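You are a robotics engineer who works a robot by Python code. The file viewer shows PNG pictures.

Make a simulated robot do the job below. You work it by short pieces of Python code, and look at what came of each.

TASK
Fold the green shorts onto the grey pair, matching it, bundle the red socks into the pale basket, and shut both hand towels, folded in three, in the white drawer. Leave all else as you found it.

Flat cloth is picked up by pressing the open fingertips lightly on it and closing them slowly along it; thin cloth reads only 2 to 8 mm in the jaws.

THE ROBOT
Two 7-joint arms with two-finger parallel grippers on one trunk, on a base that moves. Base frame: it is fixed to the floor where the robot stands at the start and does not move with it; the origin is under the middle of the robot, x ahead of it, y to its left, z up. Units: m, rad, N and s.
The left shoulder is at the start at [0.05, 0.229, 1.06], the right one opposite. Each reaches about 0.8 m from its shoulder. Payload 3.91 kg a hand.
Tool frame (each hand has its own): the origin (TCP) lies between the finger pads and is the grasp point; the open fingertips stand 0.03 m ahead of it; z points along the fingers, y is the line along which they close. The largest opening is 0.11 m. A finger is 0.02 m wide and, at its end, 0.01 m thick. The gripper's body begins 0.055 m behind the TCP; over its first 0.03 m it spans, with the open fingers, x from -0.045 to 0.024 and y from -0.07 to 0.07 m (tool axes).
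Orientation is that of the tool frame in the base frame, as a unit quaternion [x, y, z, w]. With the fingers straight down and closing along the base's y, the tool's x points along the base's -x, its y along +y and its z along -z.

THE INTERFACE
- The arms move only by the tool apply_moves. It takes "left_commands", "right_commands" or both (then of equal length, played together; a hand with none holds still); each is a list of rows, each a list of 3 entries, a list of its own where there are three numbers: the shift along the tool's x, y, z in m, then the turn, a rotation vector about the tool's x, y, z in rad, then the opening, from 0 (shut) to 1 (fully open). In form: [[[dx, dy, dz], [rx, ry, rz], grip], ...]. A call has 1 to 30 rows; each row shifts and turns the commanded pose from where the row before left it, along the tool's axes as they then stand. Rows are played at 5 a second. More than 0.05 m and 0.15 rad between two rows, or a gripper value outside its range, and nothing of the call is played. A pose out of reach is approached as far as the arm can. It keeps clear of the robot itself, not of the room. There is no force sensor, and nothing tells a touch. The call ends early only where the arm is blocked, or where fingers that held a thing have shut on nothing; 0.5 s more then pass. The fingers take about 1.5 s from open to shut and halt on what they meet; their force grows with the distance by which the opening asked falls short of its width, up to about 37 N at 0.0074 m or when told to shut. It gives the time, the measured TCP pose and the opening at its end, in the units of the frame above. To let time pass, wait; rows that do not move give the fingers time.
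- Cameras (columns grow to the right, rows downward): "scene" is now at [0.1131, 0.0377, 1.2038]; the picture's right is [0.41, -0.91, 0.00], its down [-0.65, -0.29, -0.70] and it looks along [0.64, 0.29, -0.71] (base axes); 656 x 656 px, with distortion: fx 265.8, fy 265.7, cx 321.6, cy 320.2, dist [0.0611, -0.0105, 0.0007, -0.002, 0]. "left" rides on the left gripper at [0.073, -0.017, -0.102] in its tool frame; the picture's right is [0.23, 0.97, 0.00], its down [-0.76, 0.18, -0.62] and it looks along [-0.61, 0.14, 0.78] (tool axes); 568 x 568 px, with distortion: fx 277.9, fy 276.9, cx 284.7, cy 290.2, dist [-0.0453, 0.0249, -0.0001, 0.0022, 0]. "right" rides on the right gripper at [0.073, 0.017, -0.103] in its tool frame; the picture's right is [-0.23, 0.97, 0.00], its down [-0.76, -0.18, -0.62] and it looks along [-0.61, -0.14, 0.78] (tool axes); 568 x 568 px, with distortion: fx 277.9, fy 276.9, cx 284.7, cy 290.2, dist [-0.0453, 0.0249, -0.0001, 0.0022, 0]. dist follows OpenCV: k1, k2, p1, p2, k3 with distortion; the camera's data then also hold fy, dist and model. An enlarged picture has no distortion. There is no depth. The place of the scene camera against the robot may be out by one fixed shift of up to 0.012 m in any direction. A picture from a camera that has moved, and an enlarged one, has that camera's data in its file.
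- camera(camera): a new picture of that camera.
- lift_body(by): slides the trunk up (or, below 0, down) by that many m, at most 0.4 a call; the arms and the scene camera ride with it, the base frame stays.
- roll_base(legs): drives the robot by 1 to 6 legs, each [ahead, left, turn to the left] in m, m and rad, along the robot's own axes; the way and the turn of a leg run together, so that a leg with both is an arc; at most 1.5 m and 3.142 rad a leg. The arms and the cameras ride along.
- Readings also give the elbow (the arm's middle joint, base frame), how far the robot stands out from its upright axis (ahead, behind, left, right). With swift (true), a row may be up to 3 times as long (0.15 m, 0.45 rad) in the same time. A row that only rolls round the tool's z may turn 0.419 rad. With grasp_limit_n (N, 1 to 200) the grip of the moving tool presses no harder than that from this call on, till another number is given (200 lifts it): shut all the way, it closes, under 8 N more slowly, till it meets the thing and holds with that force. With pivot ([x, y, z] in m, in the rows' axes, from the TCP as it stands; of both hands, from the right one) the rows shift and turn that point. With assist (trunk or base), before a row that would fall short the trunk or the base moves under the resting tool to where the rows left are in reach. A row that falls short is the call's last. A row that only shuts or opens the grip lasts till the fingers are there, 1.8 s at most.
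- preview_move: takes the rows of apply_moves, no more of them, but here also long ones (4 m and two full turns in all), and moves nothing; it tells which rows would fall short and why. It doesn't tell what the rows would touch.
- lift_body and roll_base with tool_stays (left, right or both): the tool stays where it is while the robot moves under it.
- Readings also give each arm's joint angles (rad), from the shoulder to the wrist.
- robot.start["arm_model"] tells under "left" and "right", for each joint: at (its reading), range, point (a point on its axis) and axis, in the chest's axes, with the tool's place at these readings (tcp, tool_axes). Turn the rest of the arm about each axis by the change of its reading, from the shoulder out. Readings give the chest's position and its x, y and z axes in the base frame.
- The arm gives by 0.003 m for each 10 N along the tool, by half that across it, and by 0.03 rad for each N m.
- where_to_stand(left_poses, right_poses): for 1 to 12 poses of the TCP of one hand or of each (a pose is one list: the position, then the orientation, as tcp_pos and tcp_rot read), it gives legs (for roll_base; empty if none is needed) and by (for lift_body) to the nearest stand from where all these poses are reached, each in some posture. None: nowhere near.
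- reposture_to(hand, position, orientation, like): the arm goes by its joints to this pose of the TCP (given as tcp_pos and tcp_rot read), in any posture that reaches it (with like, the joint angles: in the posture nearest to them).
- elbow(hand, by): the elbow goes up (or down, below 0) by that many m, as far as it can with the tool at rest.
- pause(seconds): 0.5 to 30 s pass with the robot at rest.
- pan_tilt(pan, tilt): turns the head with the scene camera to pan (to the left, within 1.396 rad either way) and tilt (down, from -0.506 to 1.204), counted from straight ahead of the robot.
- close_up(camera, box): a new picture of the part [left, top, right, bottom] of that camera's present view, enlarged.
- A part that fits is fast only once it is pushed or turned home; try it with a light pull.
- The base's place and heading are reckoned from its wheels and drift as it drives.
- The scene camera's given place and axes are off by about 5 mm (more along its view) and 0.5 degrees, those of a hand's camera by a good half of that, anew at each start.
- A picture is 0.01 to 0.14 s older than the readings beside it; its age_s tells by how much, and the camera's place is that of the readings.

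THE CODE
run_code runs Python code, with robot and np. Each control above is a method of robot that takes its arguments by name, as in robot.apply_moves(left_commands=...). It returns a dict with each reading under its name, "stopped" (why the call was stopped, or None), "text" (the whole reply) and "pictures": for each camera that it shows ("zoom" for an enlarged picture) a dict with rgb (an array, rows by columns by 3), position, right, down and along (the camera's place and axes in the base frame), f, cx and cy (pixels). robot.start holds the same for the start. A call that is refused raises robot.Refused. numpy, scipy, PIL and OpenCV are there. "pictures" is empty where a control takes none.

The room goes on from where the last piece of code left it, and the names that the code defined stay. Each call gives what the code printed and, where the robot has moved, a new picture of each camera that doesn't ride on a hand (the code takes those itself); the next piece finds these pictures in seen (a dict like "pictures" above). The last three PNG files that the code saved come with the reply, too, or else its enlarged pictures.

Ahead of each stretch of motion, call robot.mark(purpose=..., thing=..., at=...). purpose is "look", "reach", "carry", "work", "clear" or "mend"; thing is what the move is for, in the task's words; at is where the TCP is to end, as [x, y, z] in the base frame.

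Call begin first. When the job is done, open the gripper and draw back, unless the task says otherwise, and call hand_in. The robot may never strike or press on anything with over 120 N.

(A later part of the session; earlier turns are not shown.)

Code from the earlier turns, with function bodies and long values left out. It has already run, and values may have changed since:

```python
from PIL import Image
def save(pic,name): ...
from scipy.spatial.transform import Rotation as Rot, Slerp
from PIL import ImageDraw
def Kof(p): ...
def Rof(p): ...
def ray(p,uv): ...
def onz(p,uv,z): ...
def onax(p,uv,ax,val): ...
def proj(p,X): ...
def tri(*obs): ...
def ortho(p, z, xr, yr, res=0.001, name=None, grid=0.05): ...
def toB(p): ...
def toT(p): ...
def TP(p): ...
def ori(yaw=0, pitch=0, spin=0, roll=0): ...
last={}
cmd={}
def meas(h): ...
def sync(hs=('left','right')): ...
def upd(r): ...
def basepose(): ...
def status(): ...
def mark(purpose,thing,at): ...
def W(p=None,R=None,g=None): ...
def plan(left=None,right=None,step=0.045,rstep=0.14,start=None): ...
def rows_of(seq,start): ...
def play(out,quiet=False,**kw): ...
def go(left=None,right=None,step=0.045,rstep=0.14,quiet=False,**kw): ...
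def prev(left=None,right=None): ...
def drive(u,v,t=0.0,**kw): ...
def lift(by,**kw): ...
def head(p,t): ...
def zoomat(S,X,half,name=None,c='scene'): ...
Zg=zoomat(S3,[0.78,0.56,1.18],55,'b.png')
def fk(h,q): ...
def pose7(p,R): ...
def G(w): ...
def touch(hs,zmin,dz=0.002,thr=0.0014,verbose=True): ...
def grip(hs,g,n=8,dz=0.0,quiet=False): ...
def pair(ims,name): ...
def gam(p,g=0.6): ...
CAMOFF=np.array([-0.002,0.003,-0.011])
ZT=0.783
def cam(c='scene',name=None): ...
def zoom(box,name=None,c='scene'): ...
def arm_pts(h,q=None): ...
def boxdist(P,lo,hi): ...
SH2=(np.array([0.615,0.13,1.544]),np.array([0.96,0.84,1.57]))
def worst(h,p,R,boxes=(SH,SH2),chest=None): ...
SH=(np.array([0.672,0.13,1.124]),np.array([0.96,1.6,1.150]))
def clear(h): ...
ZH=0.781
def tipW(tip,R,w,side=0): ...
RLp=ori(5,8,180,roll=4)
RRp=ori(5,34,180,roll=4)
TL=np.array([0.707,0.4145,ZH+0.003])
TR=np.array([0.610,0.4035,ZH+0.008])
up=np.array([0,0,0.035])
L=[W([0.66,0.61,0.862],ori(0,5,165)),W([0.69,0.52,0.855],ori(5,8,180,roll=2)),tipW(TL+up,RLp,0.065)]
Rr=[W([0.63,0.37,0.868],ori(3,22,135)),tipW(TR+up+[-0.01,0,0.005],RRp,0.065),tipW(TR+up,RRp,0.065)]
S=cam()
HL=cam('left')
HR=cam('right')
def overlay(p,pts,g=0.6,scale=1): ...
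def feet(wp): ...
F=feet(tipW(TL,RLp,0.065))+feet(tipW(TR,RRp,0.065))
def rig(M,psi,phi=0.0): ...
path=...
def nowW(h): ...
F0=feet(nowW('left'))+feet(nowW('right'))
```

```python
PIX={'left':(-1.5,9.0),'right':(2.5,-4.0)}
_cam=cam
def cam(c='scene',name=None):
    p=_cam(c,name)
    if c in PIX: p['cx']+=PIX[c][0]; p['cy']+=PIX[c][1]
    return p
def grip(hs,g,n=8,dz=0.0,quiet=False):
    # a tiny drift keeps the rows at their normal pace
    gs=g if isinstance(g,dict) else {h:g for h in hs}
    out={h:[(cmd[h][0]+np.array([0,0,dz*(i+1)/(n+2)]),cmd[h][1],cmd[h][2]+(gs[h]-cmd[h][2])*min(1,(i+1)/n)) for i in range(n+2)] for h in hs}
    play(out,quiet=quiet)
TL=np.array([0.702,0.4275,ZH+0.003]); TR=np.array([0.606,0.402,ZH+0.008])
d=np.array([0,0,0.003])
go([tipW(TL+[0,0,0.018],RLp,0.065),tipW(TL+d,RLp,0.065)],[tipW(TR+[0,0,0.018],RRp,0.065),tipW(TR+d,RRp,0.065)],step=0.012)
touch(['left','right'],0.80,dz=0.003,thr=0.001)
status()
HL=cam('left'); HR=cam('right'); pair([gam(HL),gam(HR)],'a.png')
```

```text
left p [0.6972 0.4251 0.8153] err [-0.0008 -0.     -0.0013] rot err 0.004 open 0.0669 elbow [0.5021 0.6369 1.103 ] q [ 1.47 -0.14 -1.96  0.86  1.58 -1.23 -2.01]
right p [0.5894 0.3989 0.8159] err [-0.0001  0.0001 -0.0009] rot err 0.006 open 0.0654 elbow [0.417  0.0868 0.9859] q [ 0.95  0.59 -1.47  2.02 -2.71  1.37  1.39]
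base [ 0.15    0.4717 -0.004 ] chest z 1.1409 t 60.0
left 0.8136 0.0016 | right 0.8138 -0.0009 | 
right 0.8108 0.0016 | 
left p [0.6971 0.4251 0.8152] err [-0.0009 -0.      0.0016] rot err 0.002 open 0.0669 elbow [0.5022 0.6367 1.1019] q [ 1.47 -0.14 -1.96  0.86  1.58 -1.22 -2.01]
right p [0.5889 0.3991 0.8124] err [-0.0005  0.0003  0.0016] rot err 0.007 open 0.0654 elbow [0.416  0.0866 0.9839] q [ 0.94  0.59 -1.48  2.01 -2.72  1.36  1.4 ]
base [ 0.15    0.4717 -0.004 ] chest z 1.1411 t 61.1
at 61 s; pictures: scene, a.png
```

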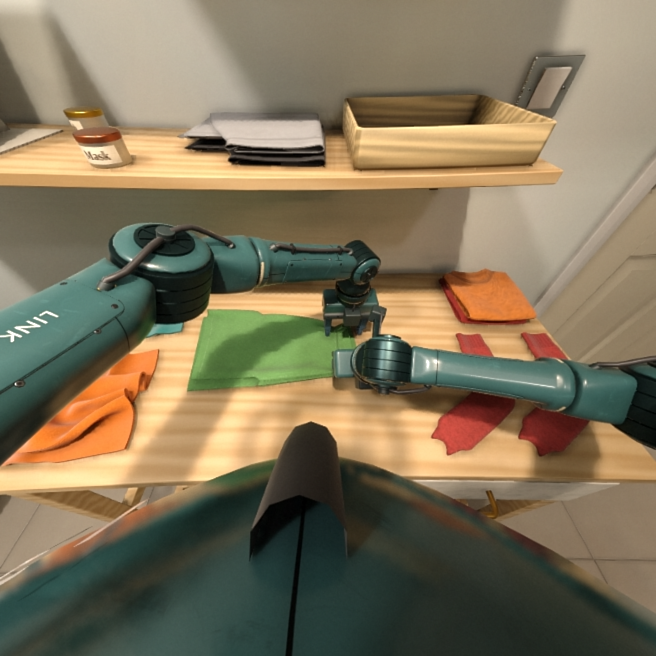

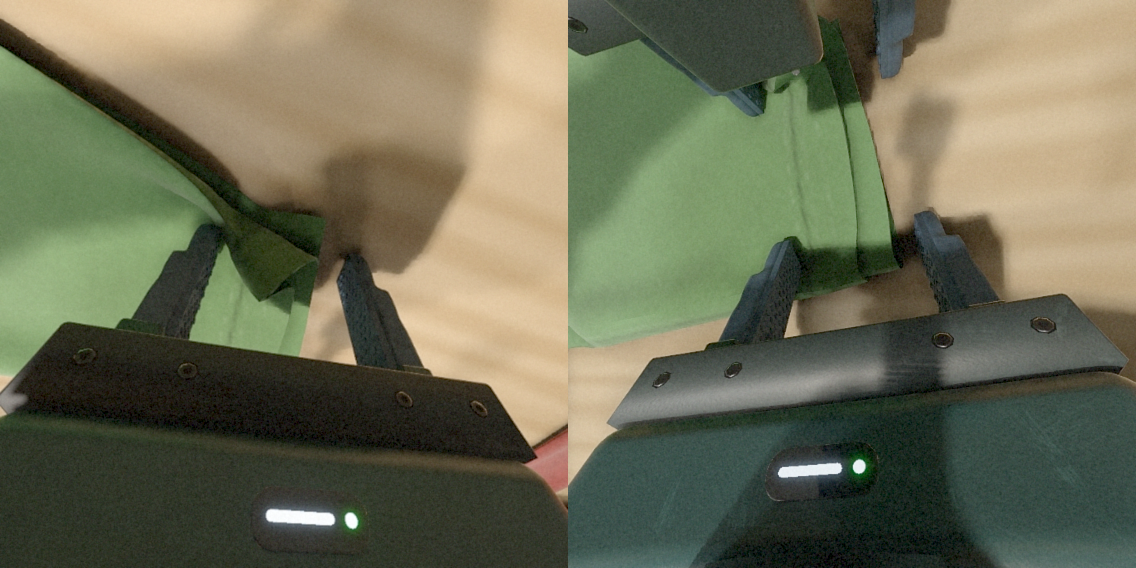

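```python
def grip(hs,g,n=8,dz=0.0,quiet=False,**kw):
    gs=g if isinstance(g,dict) else {h:g for h in hs}
    out={h:[(cmd[h][0]+np.array([0,0,dz*(i+1)/(n+2)]),cmd[h][1],cmd[h][2]+(gs[h]-cmd[h][2])*min(1,(i+1)/n)) for i in range(n+2)] for h in hs}
    play(out,quiet=quiet,**kw)
mark('work','green shorts, pinch the waistband',cmd['right'][0])
grip(['left','right'],0.0,n=8,dz=0.0005,grasp_limit_n=18)
HL=cam('left'); HR=cam('right'); pair([gam(HL),gam(HR)],'a.png')
Zl=zoom([200,150,400,350],None,'left'); Zr=zoom([180,20,440,330],None,'right'); pair([gam(Zl),gam(Zr)],'b.png')
```

```text
left p [0.6974 0.4258 0.8173] err [-0.0006  0.0007  0.0032] rot err 0.004 open 0.0126 elbow [0.5031 0.6365 1.103 ] q [ 1.47 -0.14 -1.96  0.86  1.57 -1.23 -2.  ]
right p [0.5897 0.4001 0.8135] err [0.0002 0.0013 0.0022] rot err 0.008 open 0.0072 elbow [0.4148 0.0868 0.9831] q [ 0.94  0.59 -1.47  2.01 -2.72  1.36  1.4 ]
base [ 0.15    0.4717 -0.004 ] chest z 1.141 t 66.2
at 66 s; pictures: scene, a.png, b.png
```

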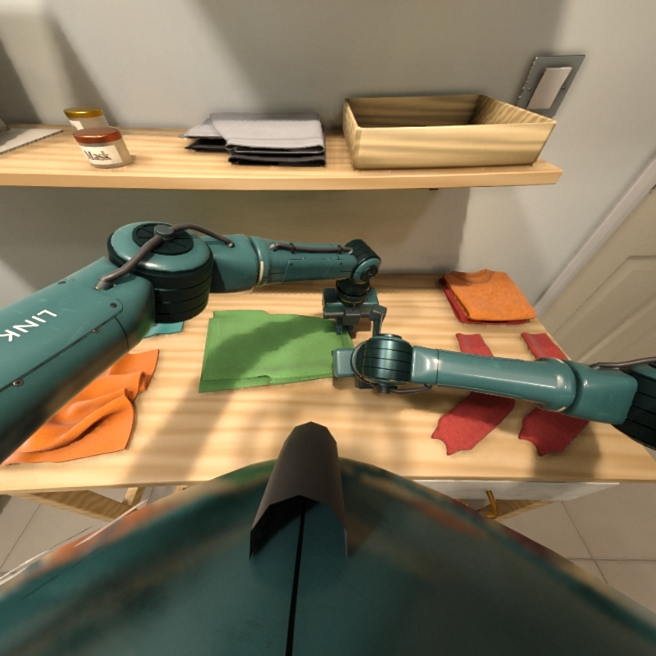

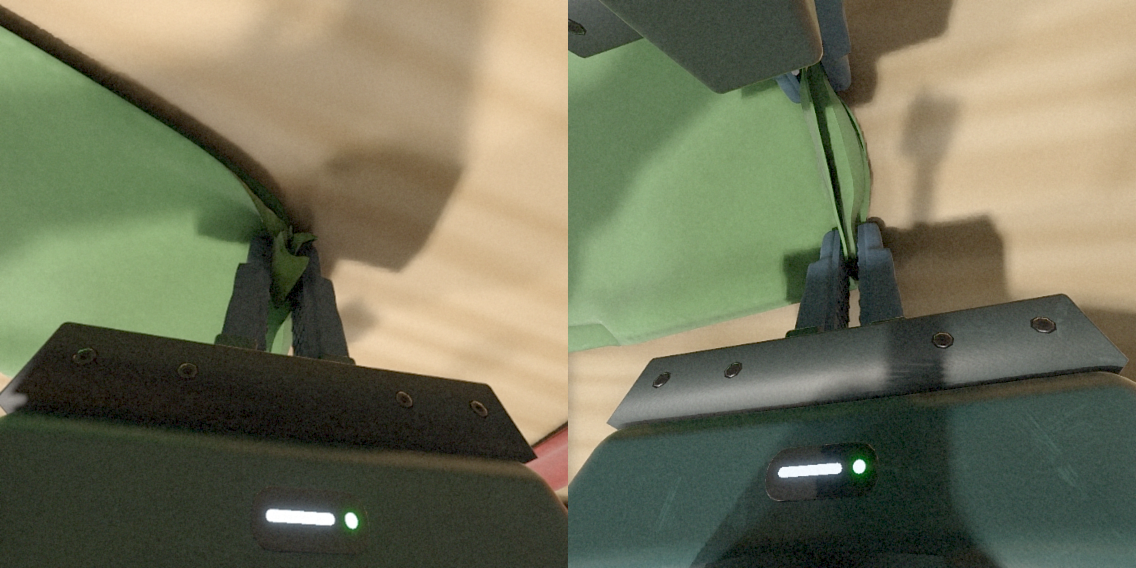

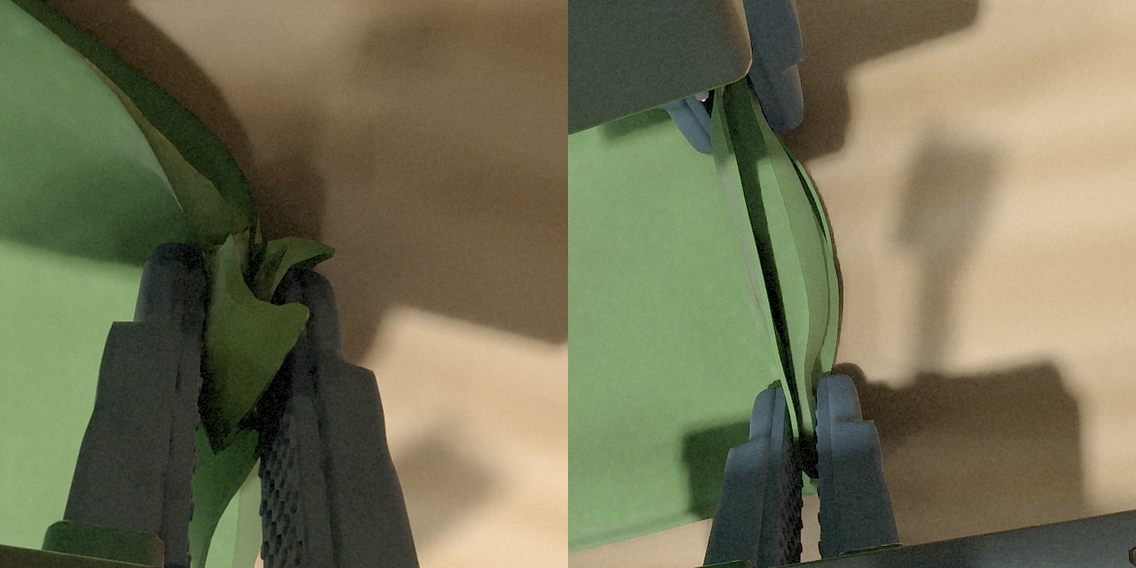

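```python
def tip(h,which=None):
    p,R=meas(h)[:2]; return p+R.apply([0,0,0.03])
TL=tip('left'); TR=tip('right'); print(TL,TR)
path=[rig([0.635,0.415,ZH+0.028],0),rig([0.565,0.43,ZH+0.055],8),rig([0.535,0.465,ZH+0.13],40),rig([0.535,0.505,ZH+0.24],68,8)]
L=[p[0] for p in path]; Rr=[p[1] for p in path]
prev(L,Rr)
mark('carry','green shorts to the grey pair',[0.72,0.49,1.21])
go(L,Rr,step=0.025,rstep=0.11)
print(clear('left'),clear('right'))
HL=cam('left'); HR=cam('right'); pair([gam(HL),gam(HR)],'a.png')
```

```text
[0.7015 0.4283 0.7877] [0.6064 0.4033 0.7888]
every row is in reach
left p [0.5372 0.5489 1.049 ] err [-0.0007 -0.0002 -0.0018] rot err 0.006 open 0.0072 elbow [0.4556 0.8099 1.283 ] q [ 2.1   0.43 -1.83  1.95  1.88 -1.52 -0.42]
right p [0.5222 0.4401 1.0438] err [ 0.0001  0.0004 -0.001 ] rot err 0.003 open 0.0066 elbow [0.4391 0.0469 1.1201] q [ 1.46  0.74 -1.24  2.24 -1.67  1.21  0.21]
base [ 0.15    0.4717 -0.004 ] chest z 1.141 t 70.0
[0.094, 0.256] [0.119, 0.323]
at 70 s; pictures: scene, a.png
```

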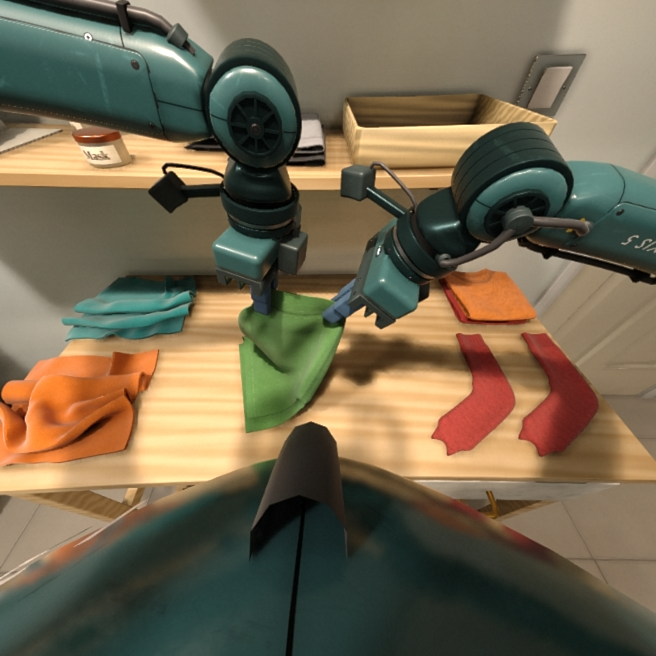

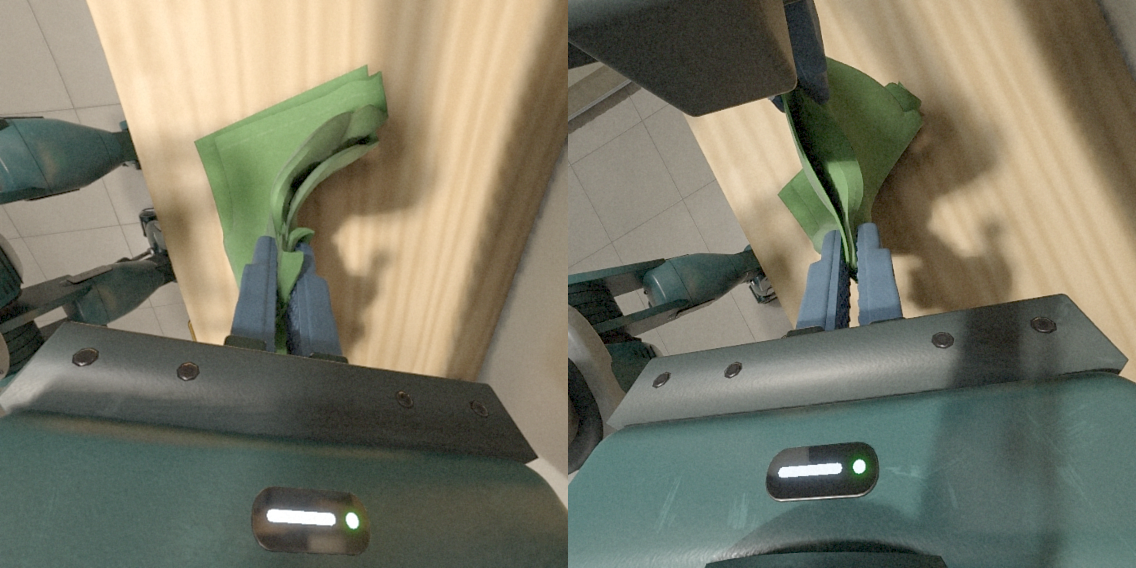

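```python
path=[rig([0.56,0.525,ZH+0.35],82,35)]
L=[p[0] for p in path]; Rr=[p[1] for p in path]
prev(L,Rr)
go(L,Rr,step=0.025,rstep=0.11)
print(last['trunk travel left (down, up)'])
lift(0.135); head(0.0,0.45)
status()
S=cam()
HL=cam('left'); HR=cam('right'); pair([gam(HL),gam(HR)],'a.png')
```

```text
every row is in reach
left p [0.5396 0.5683 1.1507] err [-0.0005 -0.0012 -0.0019] rot err 0.009 open 0.0072 elbow [0.3986 0.8365 1.3379] q [ 2.38  0.52 -1.76  2.11  1.73 -1.56 -0.06]
right p [0.5518 0.4603 1.1541] err [ 0.001   0.0009 -0.0015] rot err 0.004 open 0.0066 elbow [0.456  0.0738 1.1771] q [ 1.68  0.63 -1.14  2.15 -1.72  1.29 -0.11]
base [ 0.15    0.4717 -0.004 ] chest z 1.1401 t 72.7
[-0.361, 0.142]
left p [0.5403 0.5689 1.2851] err [-0.0001 -0.0002  0.0008] rot err 0.003 open 0.0072 elbow [0.3965 0.8366 1.4749] q [ 2.39  0.52 -1.78  2.11  1.73 -1.54 -0.07]
right p [0.5512 0.4605 1.2883] err [-0.0003  0.0001  0.0007] rot err 0.000 open 0.0066 elbow [0.4551 0.073  1.314 ] q [ 1.69  0.63 -1.16  2.16 -1.72  1.28 -0.1 ]
base [ 0.15    0.4717 -0.004 ] chest z 1.2754 t 76.4
at 76 s; pictures: scene, a.png
```

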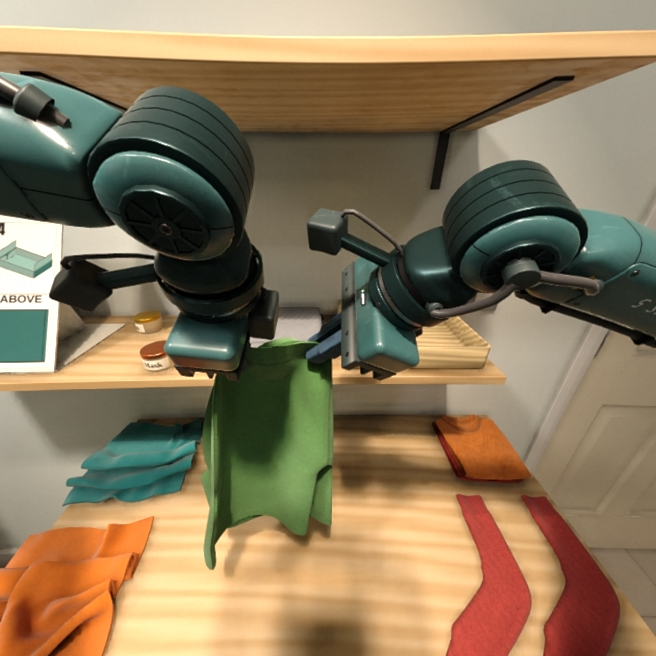

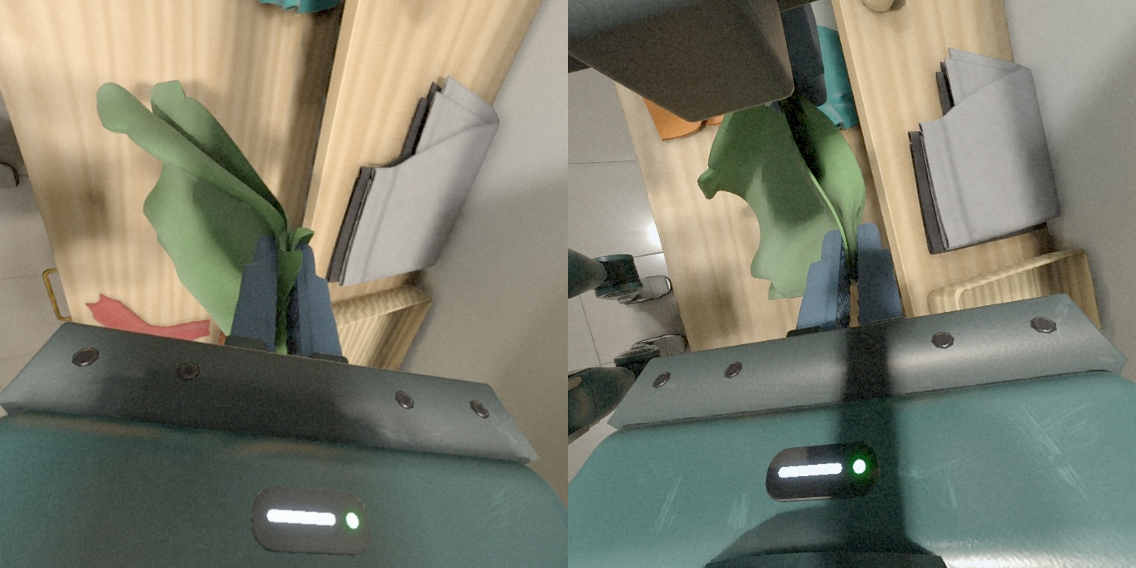

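```python
Z=zoom([150,320,410,580],'b.png')
Zl=zoom([70,50,340,340],None,'left'); Zr=zoom([110,70,340,320],None,'right'); pair([gam(Zl),gam(Zr)],'a.png')
print('tips',tip('left'),tip('right'))
print('grey FR',tri((HL,(343,281)),(HR,(950-568,249)),(TP(Zg)|{'position':Zg['position']+CAMOFF},(572,386))))
for z in (1.172,):
    print('L',[onz(HL,uv,z) for uv in [(343,281),(377,168),(499,122),(435,263),(449,76)]])
    print('R',[onz(HR,uv,z) for uv in [(382,249),(353,123),(464,67),(492,216),(380,48)]])
print('upper',onax(S,(330,132),0,0.948),onz(S,(330,61),1.546))
```

```text
tips [0.5558 0.5734 1.2598] [0.5647 0.4773 1.2675]
grey FR (array([0.7447, 0.4498, 1.1475]), [0.0253, 0.0117, 0.0356])
L [array([0.715 , 0.4935, 1.172 ]), array([0.7141, 0.6209, 1.172 ]), array([0.9147, 0.6956, 1.172 ]), array([0.9222, 0.5004, 1.172 ]), array([0.776 , 0.7095, 1.172 ])]
R [array([0.716 , 0.4608, 1.172 ]), array([0.7159, 0.5976, 1.172 ]), array([0.9211, 0.671 , 1.172 ]), array([0.9175, 0.469 , 1.172 ]), array([0.778 , 0.6828, 1.172 ])]
upper [0.948  0.4534 1.5463] [0.6156 0.4647 1.546 ]
at 76 s; pictures: b.png, a.png
```

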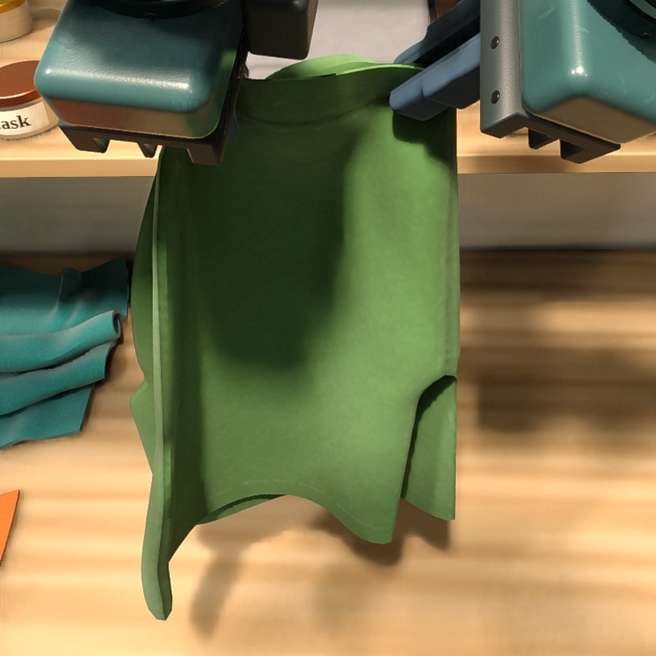

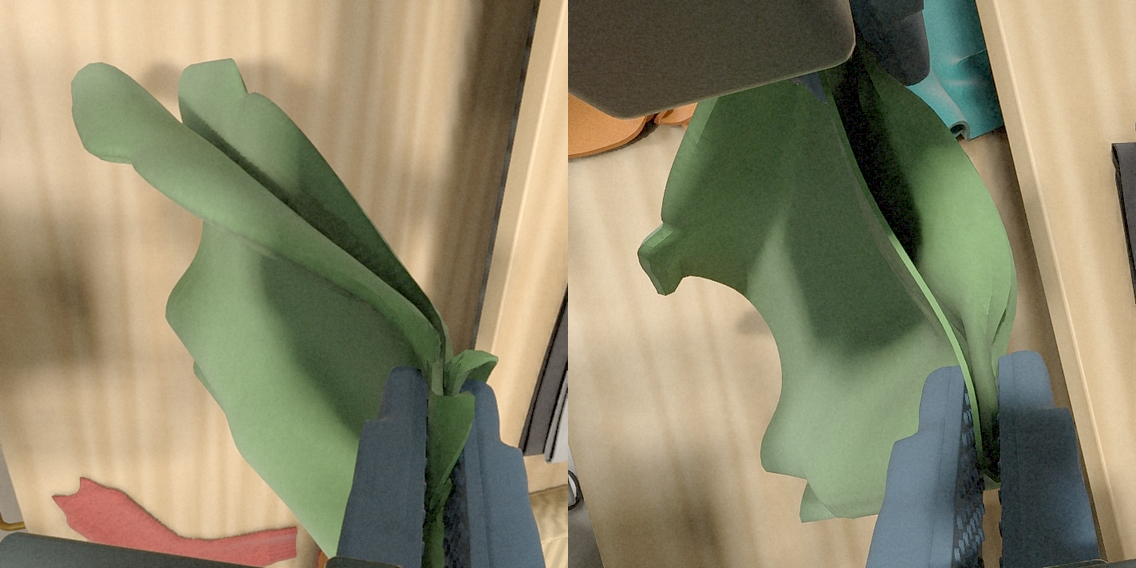

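```python
print('jar',onz(S,(157,372),1.146),'fold v',onax(Z,(457,130),0,0.575),onax(Z,(457,375),0,0.56))
print('basket',onz(HR,(932-568,291),1.197),onz(HR,(1082-568,251),1.197),onz(S,(490,349),1.197))
def cloud(h,w=0.01):
    P=[]
    def box(lo,hi,n=(3,5,3)):
        P.append(np.stack(np.meshgrid(*[np.linspace(a,b,k) for a,b,k in zip(lo,hi,n)]),-1).reshape(-1,3))
    box([-0.024,-0.07,-0.11],[0.024,0.07,-0.055],(3,9,3)); box([-0.046,-0.03,-0.11],[-0.024,0.03,-0.055])
    cy=-0.017 if h=='left' else 0.017
    box([0.058,cy-0.022,-0.135],[0.105,cy+0.022,-0.085],(3,3,3)); box([-0.04,-0.04,-0.235],[0.04,0.04,-0.11],(3,3,5))
    for s in (1,-1): box([-0.01,s*w/2,0.005],[0.01,s*(w/2+0.01),0.03],(2,2,3)); box([-0.012,s*w/2,-0.055],[0.012,s*(w/2+0.016),0.005],(2,2,4))
    return np.vstack(P)
BOX={'shelf':SH,'upper':SH2,'basket':(np.array([0.69,0.15,1.14]),np.array([0.94,0.43,1.2])),'jar':(np.array([0.685,0.735,1.14]),np.array([0.75,0.80,1.19])),'wall':(np.array([0.946,-0.5,0]),np.array([1.2,2,2.5])),'grey':(np.array([0.715,0.462,1.14]),np.array([0.925,0.68,1.172]))}
def room(h,wp,keys=None):
    p,R,g=wp; P=p+R.apply(cloud(h,max(0.01,(g or 0)*0.11)))
    return {k:round(float(boxdist(P,*B).min()),3) for k,B in BOX.items() if (keys is None or k in keys) and boxdist(P,*B).min()<0.06}
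def rig2(M,phi,psi=80,spread=0.004):
    Q=Rot.from_euler('y',-phi,degrees=True)*Rot.from_euler('z',psi,degrees=True)
    M0=(TL+TR)/2; e=(TL-TR)/np.linalg.norm(TL-TR)
    return [tipW(np.array(M)+Q.apply(T-M0+s*spread*e),Q*R,0.0) for T,R,s in ((TL,RLp,1),(TR,RRp,-1))]
steps=[([0.64,0.529,1.33],70),([0.76,0.529,1.335],80),([0.90,0.529,1.345],85),([0.915,0.529,1.41],88),([0.915,0.529,1.36],80),([0.85,0.529,1.31],65),([0.80,0.529,1.25],50),([0.765,0.529,1.20],38)]
path=[rig2(*s) for s in steps]
for s,p in zip(steps,path): print(s,room('left',p[0]),room('right',p[1]),worst('left',*p[0][:2]),worst('right',*p[1][:2]))
r=prev([p[0] for p in path],[p[1] for p in path])
```

```text
jar [0.6852 0.7676 1.146 ] fold v [0.575  0.4589 1.2321] [0.56   0.4566 1.0626]
basket [0.6614 0.4275 1.197 ] [0.9032 0.4186 1.197 ] [0.6771 0.1847 1.197 ]
([0.64, 0.529, 1.33], 70) {} {} (np.float64(0.313), [0.306, 0.17]) (np.float64(0.318), [0.275, 0.155])
([0.76, 0.529, 1.335], 80) {} {} (np.float64(0.393), [0.218, 0.12]) (np.float64(0.41), [0.197, 0.108])
([0.9, 0.529, 1.345], 85) {'wall': 0.042} {'wall': 0.038} (np.float64(0.516), [0.179, 0.081]) (np.float64(0.539), [0.174, 0.083])
([0.915, 0.529, 1.41], 88) {'upper': 0.054, 'wall': 0.028} {'upper': 0.052, 'wall': 0.024} (np.float64(0.541), [0.233, 0.047]) (np.float64(0.565), [0.23, 0.054])
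([0.915, 0.529, 1.36], 80) {'wall': 0.026} {'wall': 0.022} (np.float64(0.54), [0.213, 0.061]) (np.float64(0.562), [0.205, 0.07])
([0.85, 0.529, 1.31], 65) {} {} (np.float64(0.498), [0.216, 0.06]) (np.float64(0.514), [0.2, 0.066])
([0.8, 0.529, 1.25], 50) {} {'basket': 0.039} (np.float64(0.479), [0.205, 0.073]) (np.float64(0.488), [0.179, 0.081])
([0.765, 0.529, 1.2], 38) {'shelf': 0.037, 'grey': 0.015} {'shelf': 0.04, 'basket': 0.018, 'grey': 0.018} (np.float64(0.473), [0.185, 0.086]) (np.float64(0.477), [0.155, 0.095])
every row is in reach
at 76 s; pictures: scene
```

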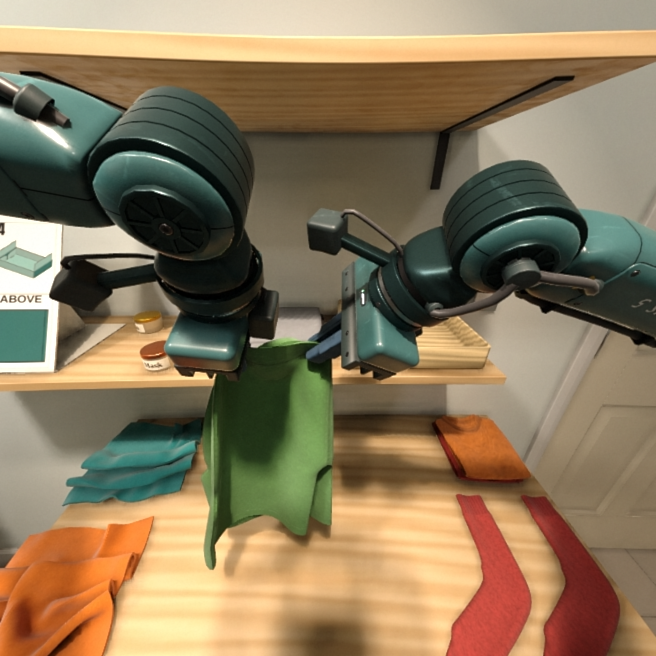

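```python
BOX['basket']=(np.array([0.675,0.15,1.14]),np.array([0.94,0.43,1.2]))
MV=0.535
steps=[([0.65,MV,1.31],62),([0.76,MV,1.325],78),([0.85,MV,1.335],84)]
path=[rig2(*s) for s in steps]
mark('work','green shorts, lay the legs on the grey pair',path[-1][1][0])
go([p[0] for p in path],[p[1] for p in path],step=0.018,rstep=0.1)
S=cam(); Z=zoom([150,220,410,480],'b.png')
HL=cam('left'); HR=cam('right'); pair([gam(HL),gam(HR)],'a.png')
```

```text
left p [0.8203 0.5839 1.3362] err [-0.0006  0.0002  0.0008] rot err 0.005 open 0.0072 elbow [0.4582 0.7916 1.427 ] q [ 2.13  0.36 -2.08  1.54  0.61 -1.11  0.08]
right p [0.8254 0.466  1.3422] err [ 0.0002  0.0008 -0.0001] rot err 0.007 open 0.0066 elbow [0.4875 0.1303 1.2898] q [ 1.6   0.43 -1.34  1.4  -2.42  0.5  -0.6 ]
base [ 0.15    0.4717 -0.004 ] chest z 1.2778 t 80.7
at 82 s; pictures: scene, b.png, a.png
```

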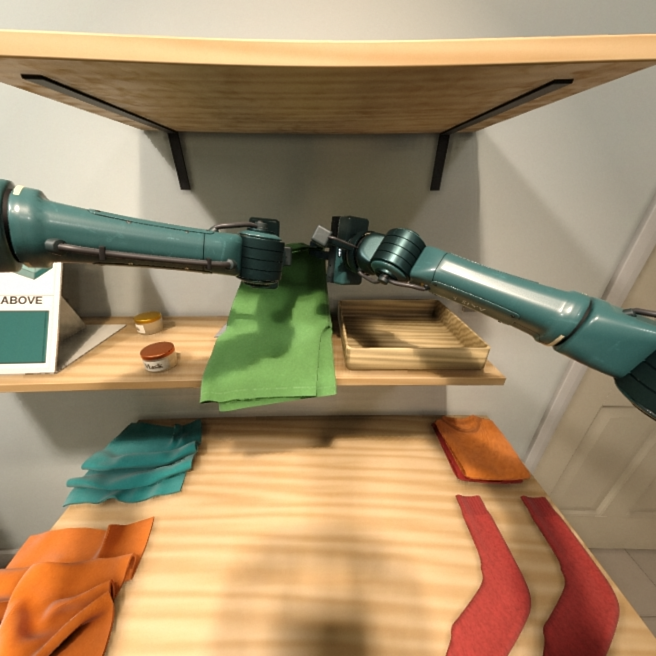

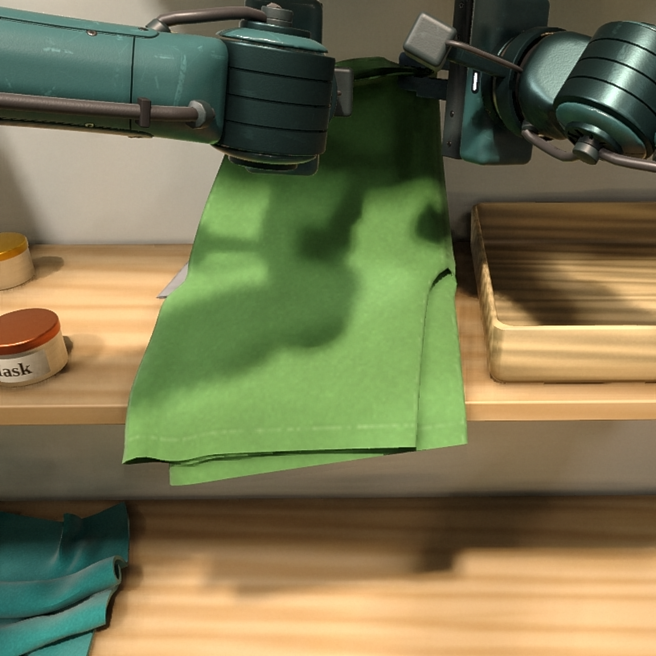

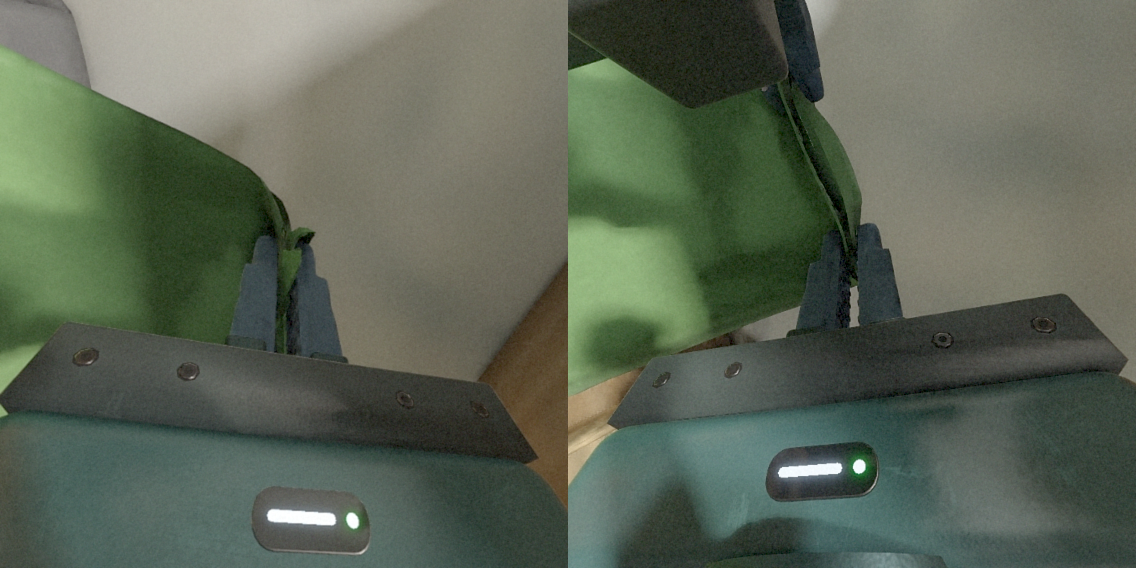

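```python
steps=[([0.905,MV,1.35],86),([0.912,MV,1.40],88)]
path=[rig2(*s) for s in steps]
go([p[0] for p in path],[p[1] for p in path],step=0.014,rstep=0.1)
S=cam(); Z=zoom([190,220,370,400],'b.png')
HL=cam('left'); HR=cam('right'); pair([gam(HL),gam(HR)],'a.png')
```

```text
left p [0.882  0.584  1.3997] err [-0.0009  0.0003  0.0013] rot err 0.007 open 0.0072 elbow [0.4691 0.7537 1.4251] q [ 2.11  0.23 -2.05  1.15  0.68 -0.92 -0.09]
right p [0.8862 0.4656 1.4059] err [-0.0006  0.0004  0.0004] rot err 0.006 open 0.0066 elbow [0.4958 0.1831 1.3451] q [ 1.79  0.25 -1.5   0.96 -1.9   0.29 -1.01]
base [ 0.15    0.4717 -0.004 ] chest z 1.2762 t 85.4
at 86 s; pictures: scene, b.png, a.png
```

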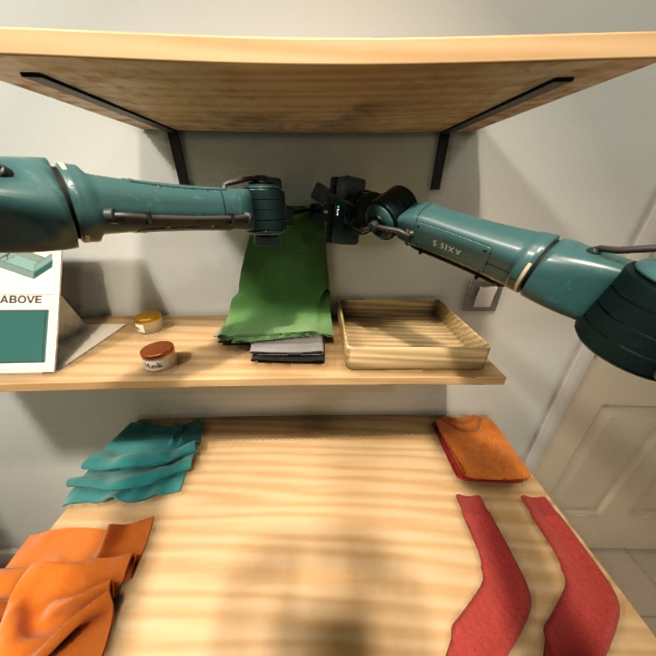

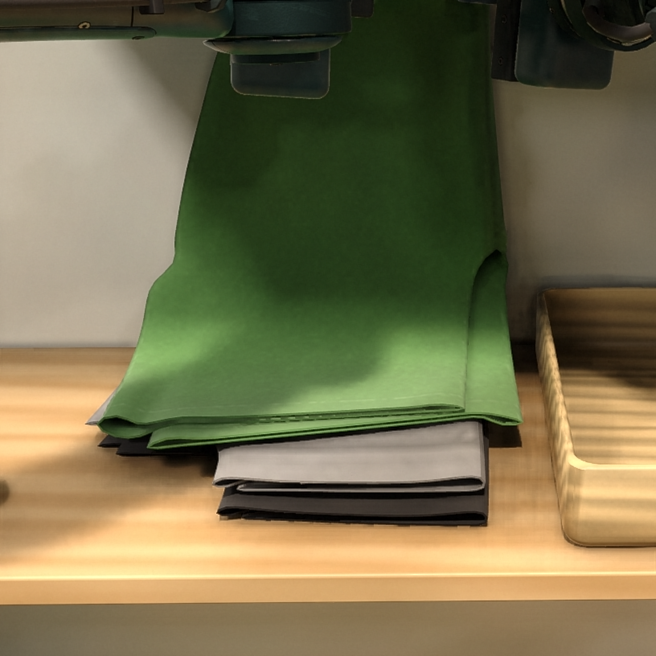

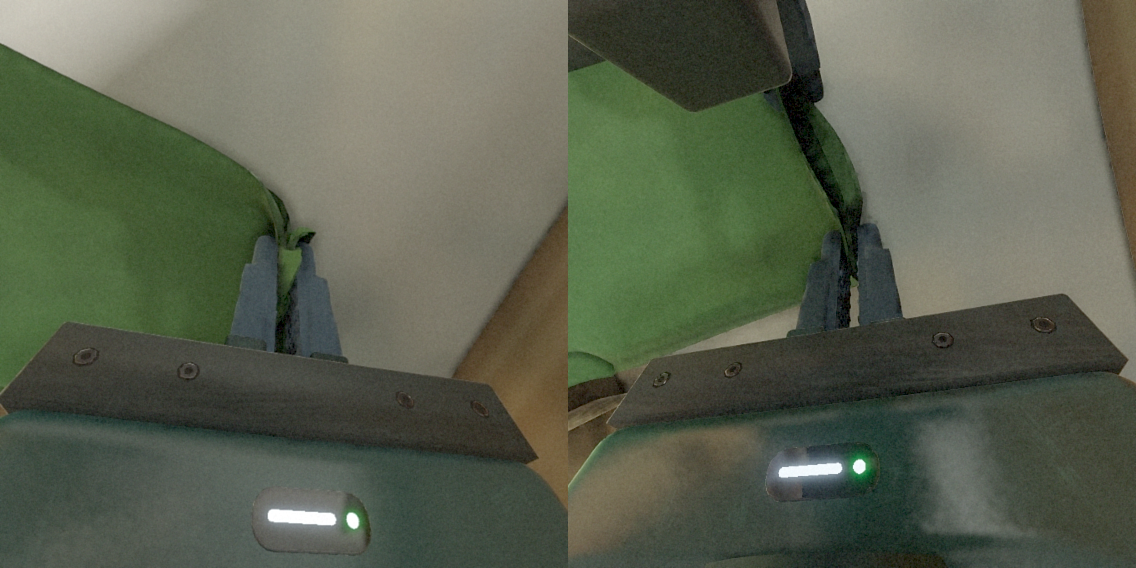

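```python
for n,uv,z in [('low in',(521,424),1.173),('up in',(465,408),1.179),('up out',(100,427),1.172),('low out',(150,446),1.168),('grey FR',(482,478),1.171),('grey FL',(216,481),1.171),('grey hem',(86,423),1.163),('black FR',(488,524),1.144),('wall',(50,348),1.144)]:
    print(n,onz(Z,uv,z))
print('crotch',[onax(Z,(503,250),0,u) for u in (0.87,0.89)])
print('top edge',onax(Z,(493,60),0,0.915))
```

```text
low in [0.7659 0.4469 1.173 ]
up in [0.774  0.4786 1.179 ]
up out [0.7655 0.6848 1.172 ]
low out [0.7511 0.6529 1.168 ]
grey FR [0.7124 0.4696 1.171 ]
grey FL [0.7103 0.6065 1.171 ]
grey hem [0.7864 0.7016 1.163 ]
black FR [0.71   0.4663 1.144 ]
wall [0.9333 0.7833 1.144 ]
crotch [array([0.87  , 0.4548, 1.2405]), array([0.89  , 0.4541, 1.2336])]
top edge [0.915  0.461  1.3498]
at 86 s; pictures: none, as the robot has not moved
```

```python
steps=[([0.914,MV+0.027,1.414],88)]
path=[rig2(*s) for s in steps]
print(room('left',path[0][0]),room('right',path[0][1]))
go([p[0] for p in path],[p[1] for p in path],step=0.007,rstep=0.1)
S=cam(); Z=zoom([190,220,370,400],'b.png')
```

```text
{'upper': 0.05, 'wall': 0.029} {'upper': 0.048, 'wall': 0.025}
left p [0.8841 0.6112 1.4135] err [-0.0008  0.0006  0.0011] rot err 0.005 open 0.0072 elbow [0.4626 0.7723 1.427 ] q [ 2.13  0.3  -2.04  1.16  0.69 -0.88 -0.14]
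right p [0.8884 0.4923 1.4195] err [-0.0004  0.0001 -0.    ] rot err 0.005 open 0.0066 elbow [0.4981 0.2117 1.352 ] q [ 1.82  0.16 -1.49  0.86 -1.86  0.31 -1.05]
base [ 0.15    0.4718 -0.004 ] chest z 1.2762 t 87.7
at 88 s; pictures: scene, b.png
```

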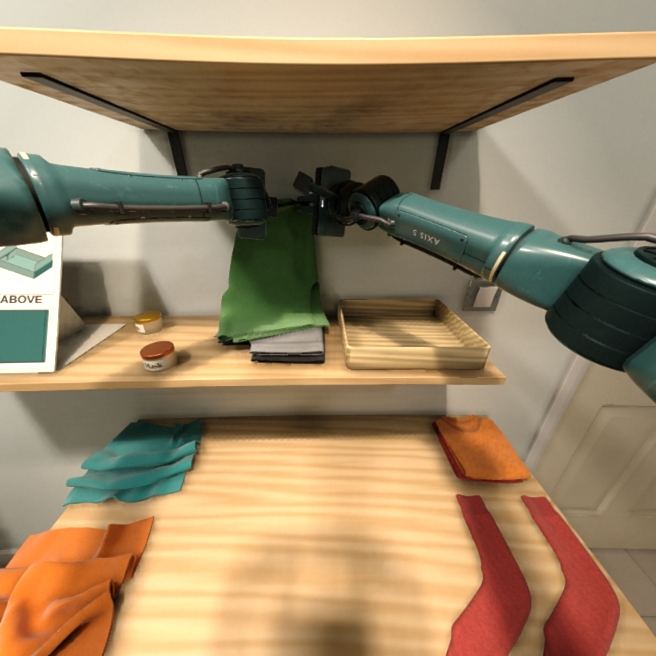

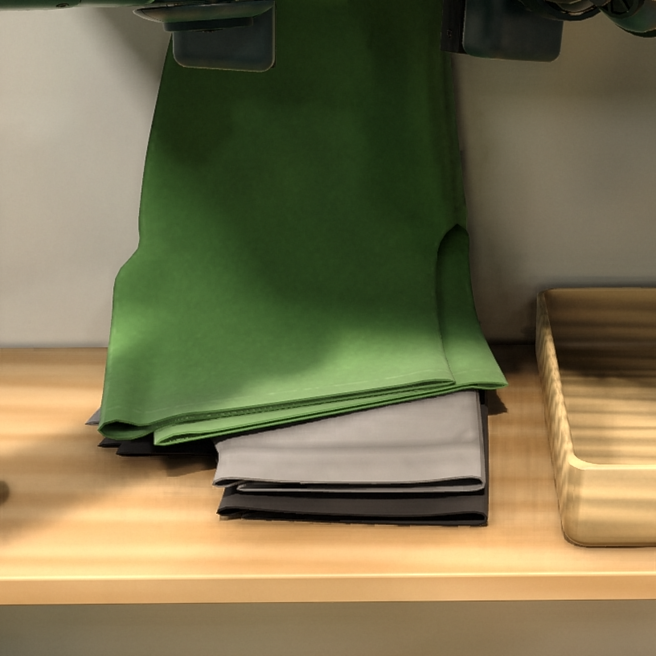

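```python
def rolled(wps,deg):
    c=wps[1][0]+wps[1][1].apply([0,0,0.03]); Q=Rot.from_euler('x',deg,degrees=True)
    return [(c+Q.apply(p-c),Q*R,g) for p,R,g in wps]
p=rolled(rig2([0.914,MV+0.022,1.412],88),6.5)
print(room('left',p[0]),room('right',p[1]))
go([p[0]],[p[1]],step=0.004,rstep=0.03)
S=cam(); Z=zoom([190,220,370,400],'b.png')
```

```text
{'upper': 0.041, 'wall': 0.029} {'upper': 0.056, 'wall': 0.025}
left p [0.8843 0.6064 1.4227] err [-0.0006  0.0008  0.0008] rot err 0.007 open 0.0072 elbow [0.4619 0.7643 1.4331] q [ 2.14  0.27 -2.06  1.14  0.7  -0.88 -0.24]
right p [0.8887 0.4871 1.4153] err [-0.0001 -0.     -0.0003] rot err 0.003 open 0.0066 elbow [0.5002 0.2027 1.339 ] q [ 1.77  0.19 -1.46  0.9  -2.06  0.25 -0.8 ]
base [ 0.15    0.4717 -0.004 ] chest z 1.2766 t 89.5
at 90 s; pictures: scene, b.png
```

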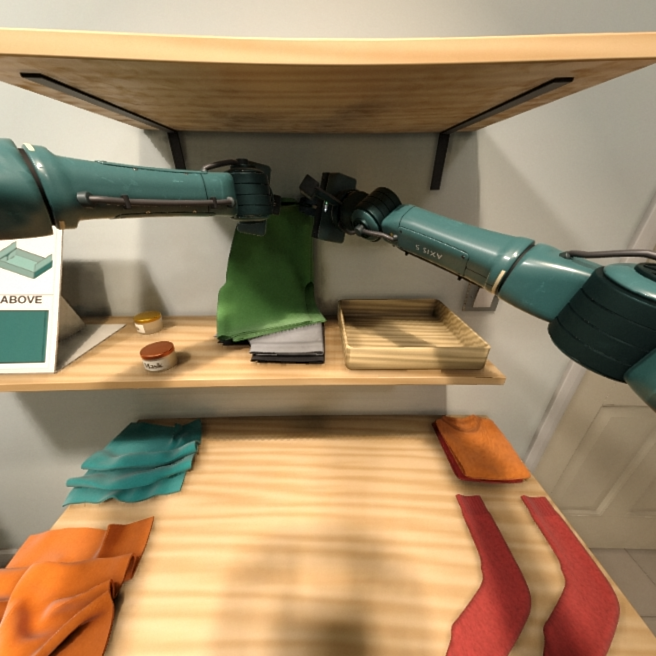

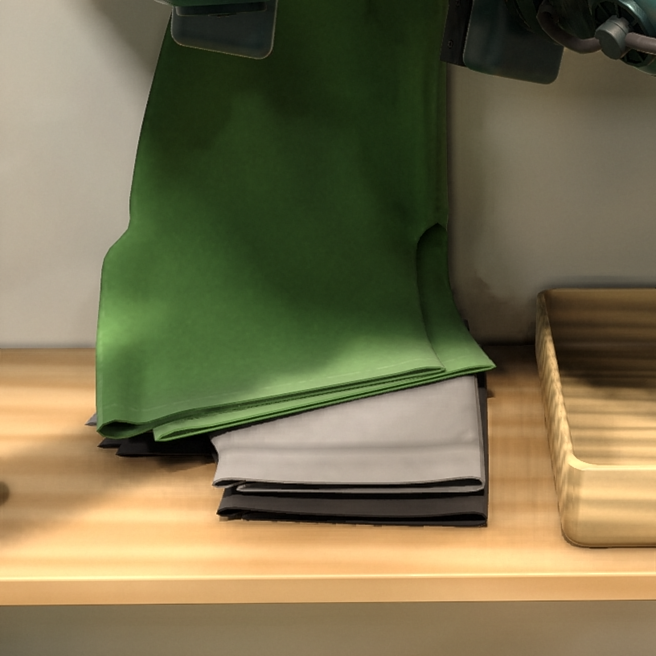

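```python
for n,uv,z in [('low in',(494,367),1.173),('up in',(443,369),1.179),('up out',(97,428),1.172),('grey FR',(481,480),1.171),('grey FL',(214,482),1.171)]:
    print(n,onz(Z,uv,z))
Zq=zoom([210,300,340,375],'a.png')
for z,ph in ((1.46,100),(1.47,108),(1.48,112),(1.49,116)):
    p=rolled(rig2([0.89,MV+0.02,z],ph),3)
    print(z,ph,room('left',p[0]),room('right',p[1]))
steps=[([0.89,MV+0.02,1.48],112),([0.76,MV+0.02,1.48],112),([0.64,MV+0.02,1.45],100),([0.64,MV+0.02,1.31],70)]
path=[rolled(rig2(*s),3) for s in steps]
r=prev([p[0] for p in path],[p[1] for p in path])
```

```text
low in [0.8404 0.4606 1.173 ]
up in [0.8254 0.4925 1.179 ]
up out [0.7648 0.6863 1.172 ]
grey FR [0.7109 0.4701 1.171 ]
grey FL [0.7098 0.6075 1.171 ]
1.46 100 {'upper': 0.021, 'wall': 0.052} {'upper': 0.023, 'wall': 0.05}
1.47 108 {'upper': 0.025, 'wall': 0.049} {'upper': 0.026, 'wall': 0.049}
1.48 112 {'upper': 0.022, 'wall': 0.048} {'upper': 0.021, 'wall': 0.048}
1.49 116 {'upper': 0.019, 'wall': 0.046} {'upper': 0.016, 'wall': 0.047}
every row is in reach
at 90 s; pictures: scene, a.png
```

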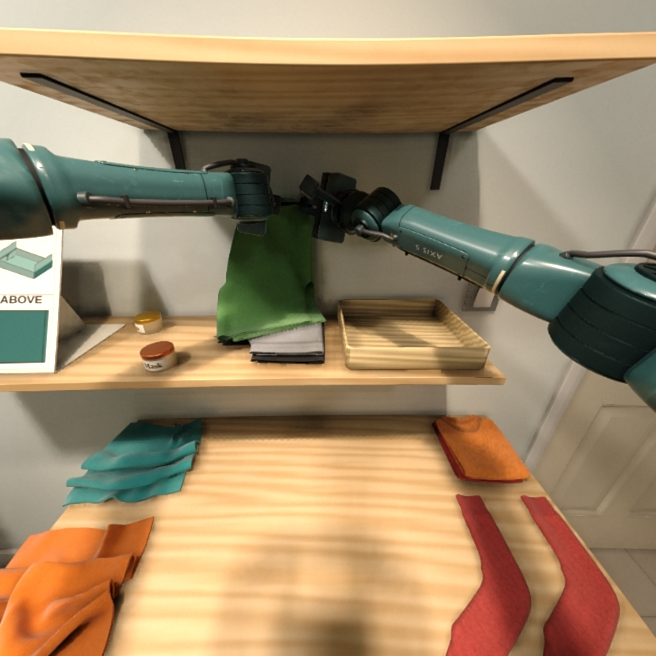

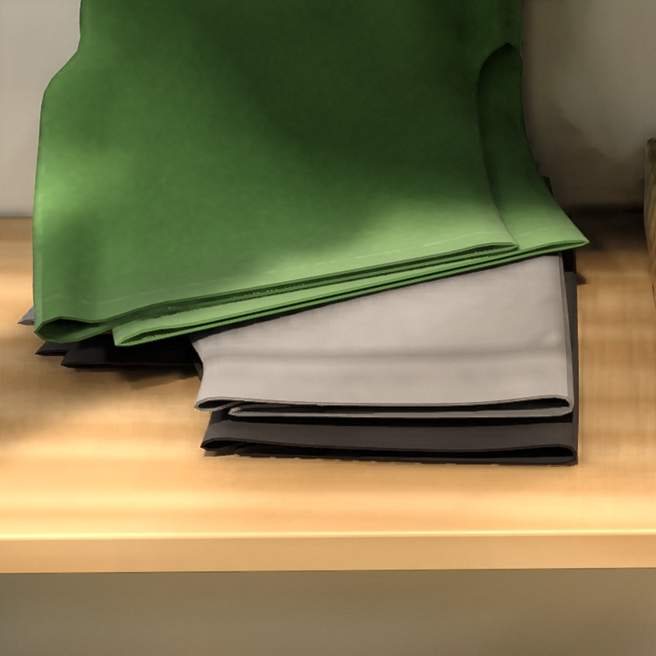

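```python
mark('mend','green shorts, lift the skewed legs off',[0.62,0.48,1.32])
MV=0.548
steps=[([0.89,MV+0.005,1.472],110),([0.76,MV,1.474],112),([0.635,MV,1.45],102),([0.635,MV,1.31],66)]
path=[rolled(rig2(*s),4) for s in steps]
for p in path: print(room('left',p[0]),room('right',p[1]))
go([p[0] for p in path],[p[1] for p in path],step=[0.015,0.02,0.02,0.028],rstep=0.1)
S=cam(); Z=zoom([150,250,410,510],'b.png')
HL=cam('left'); HR=cam('right'); pair([gam(HL),gam(HR)],'a.png')
```

```text
{'upper': 0.024, 'wall': 0.048} {'upper': 0.028, 'wall': 0.048}
{'upper': 0.026} {'upper': 0.028}
{} {}
{} {}
left p [0.6778 0.5951 1.4614] err [ 0.0704 -0.0009  0.135 ] rot err 0.734 open 0.0072 elbow [0.3911 0.848  1.4721] q [ 2.4   0.56 -2.02  2.06  0.35 -1.46  0.16]
right p [0.6894 0.4797 1.46  ] err [0.0757 0.0022 0.1366] rot err 0.734 open 0.0066 elbow [0.4749 0.2609 1.1361] q [ 1.04 -0.04 -0.42  1.89 -2.85  0.94 -1.31]
base [ 0.15    0.4717 -0.004 ] chest z 1.2764 t 92.8
at 93 s; pictures: scene, b.png, a.png
```

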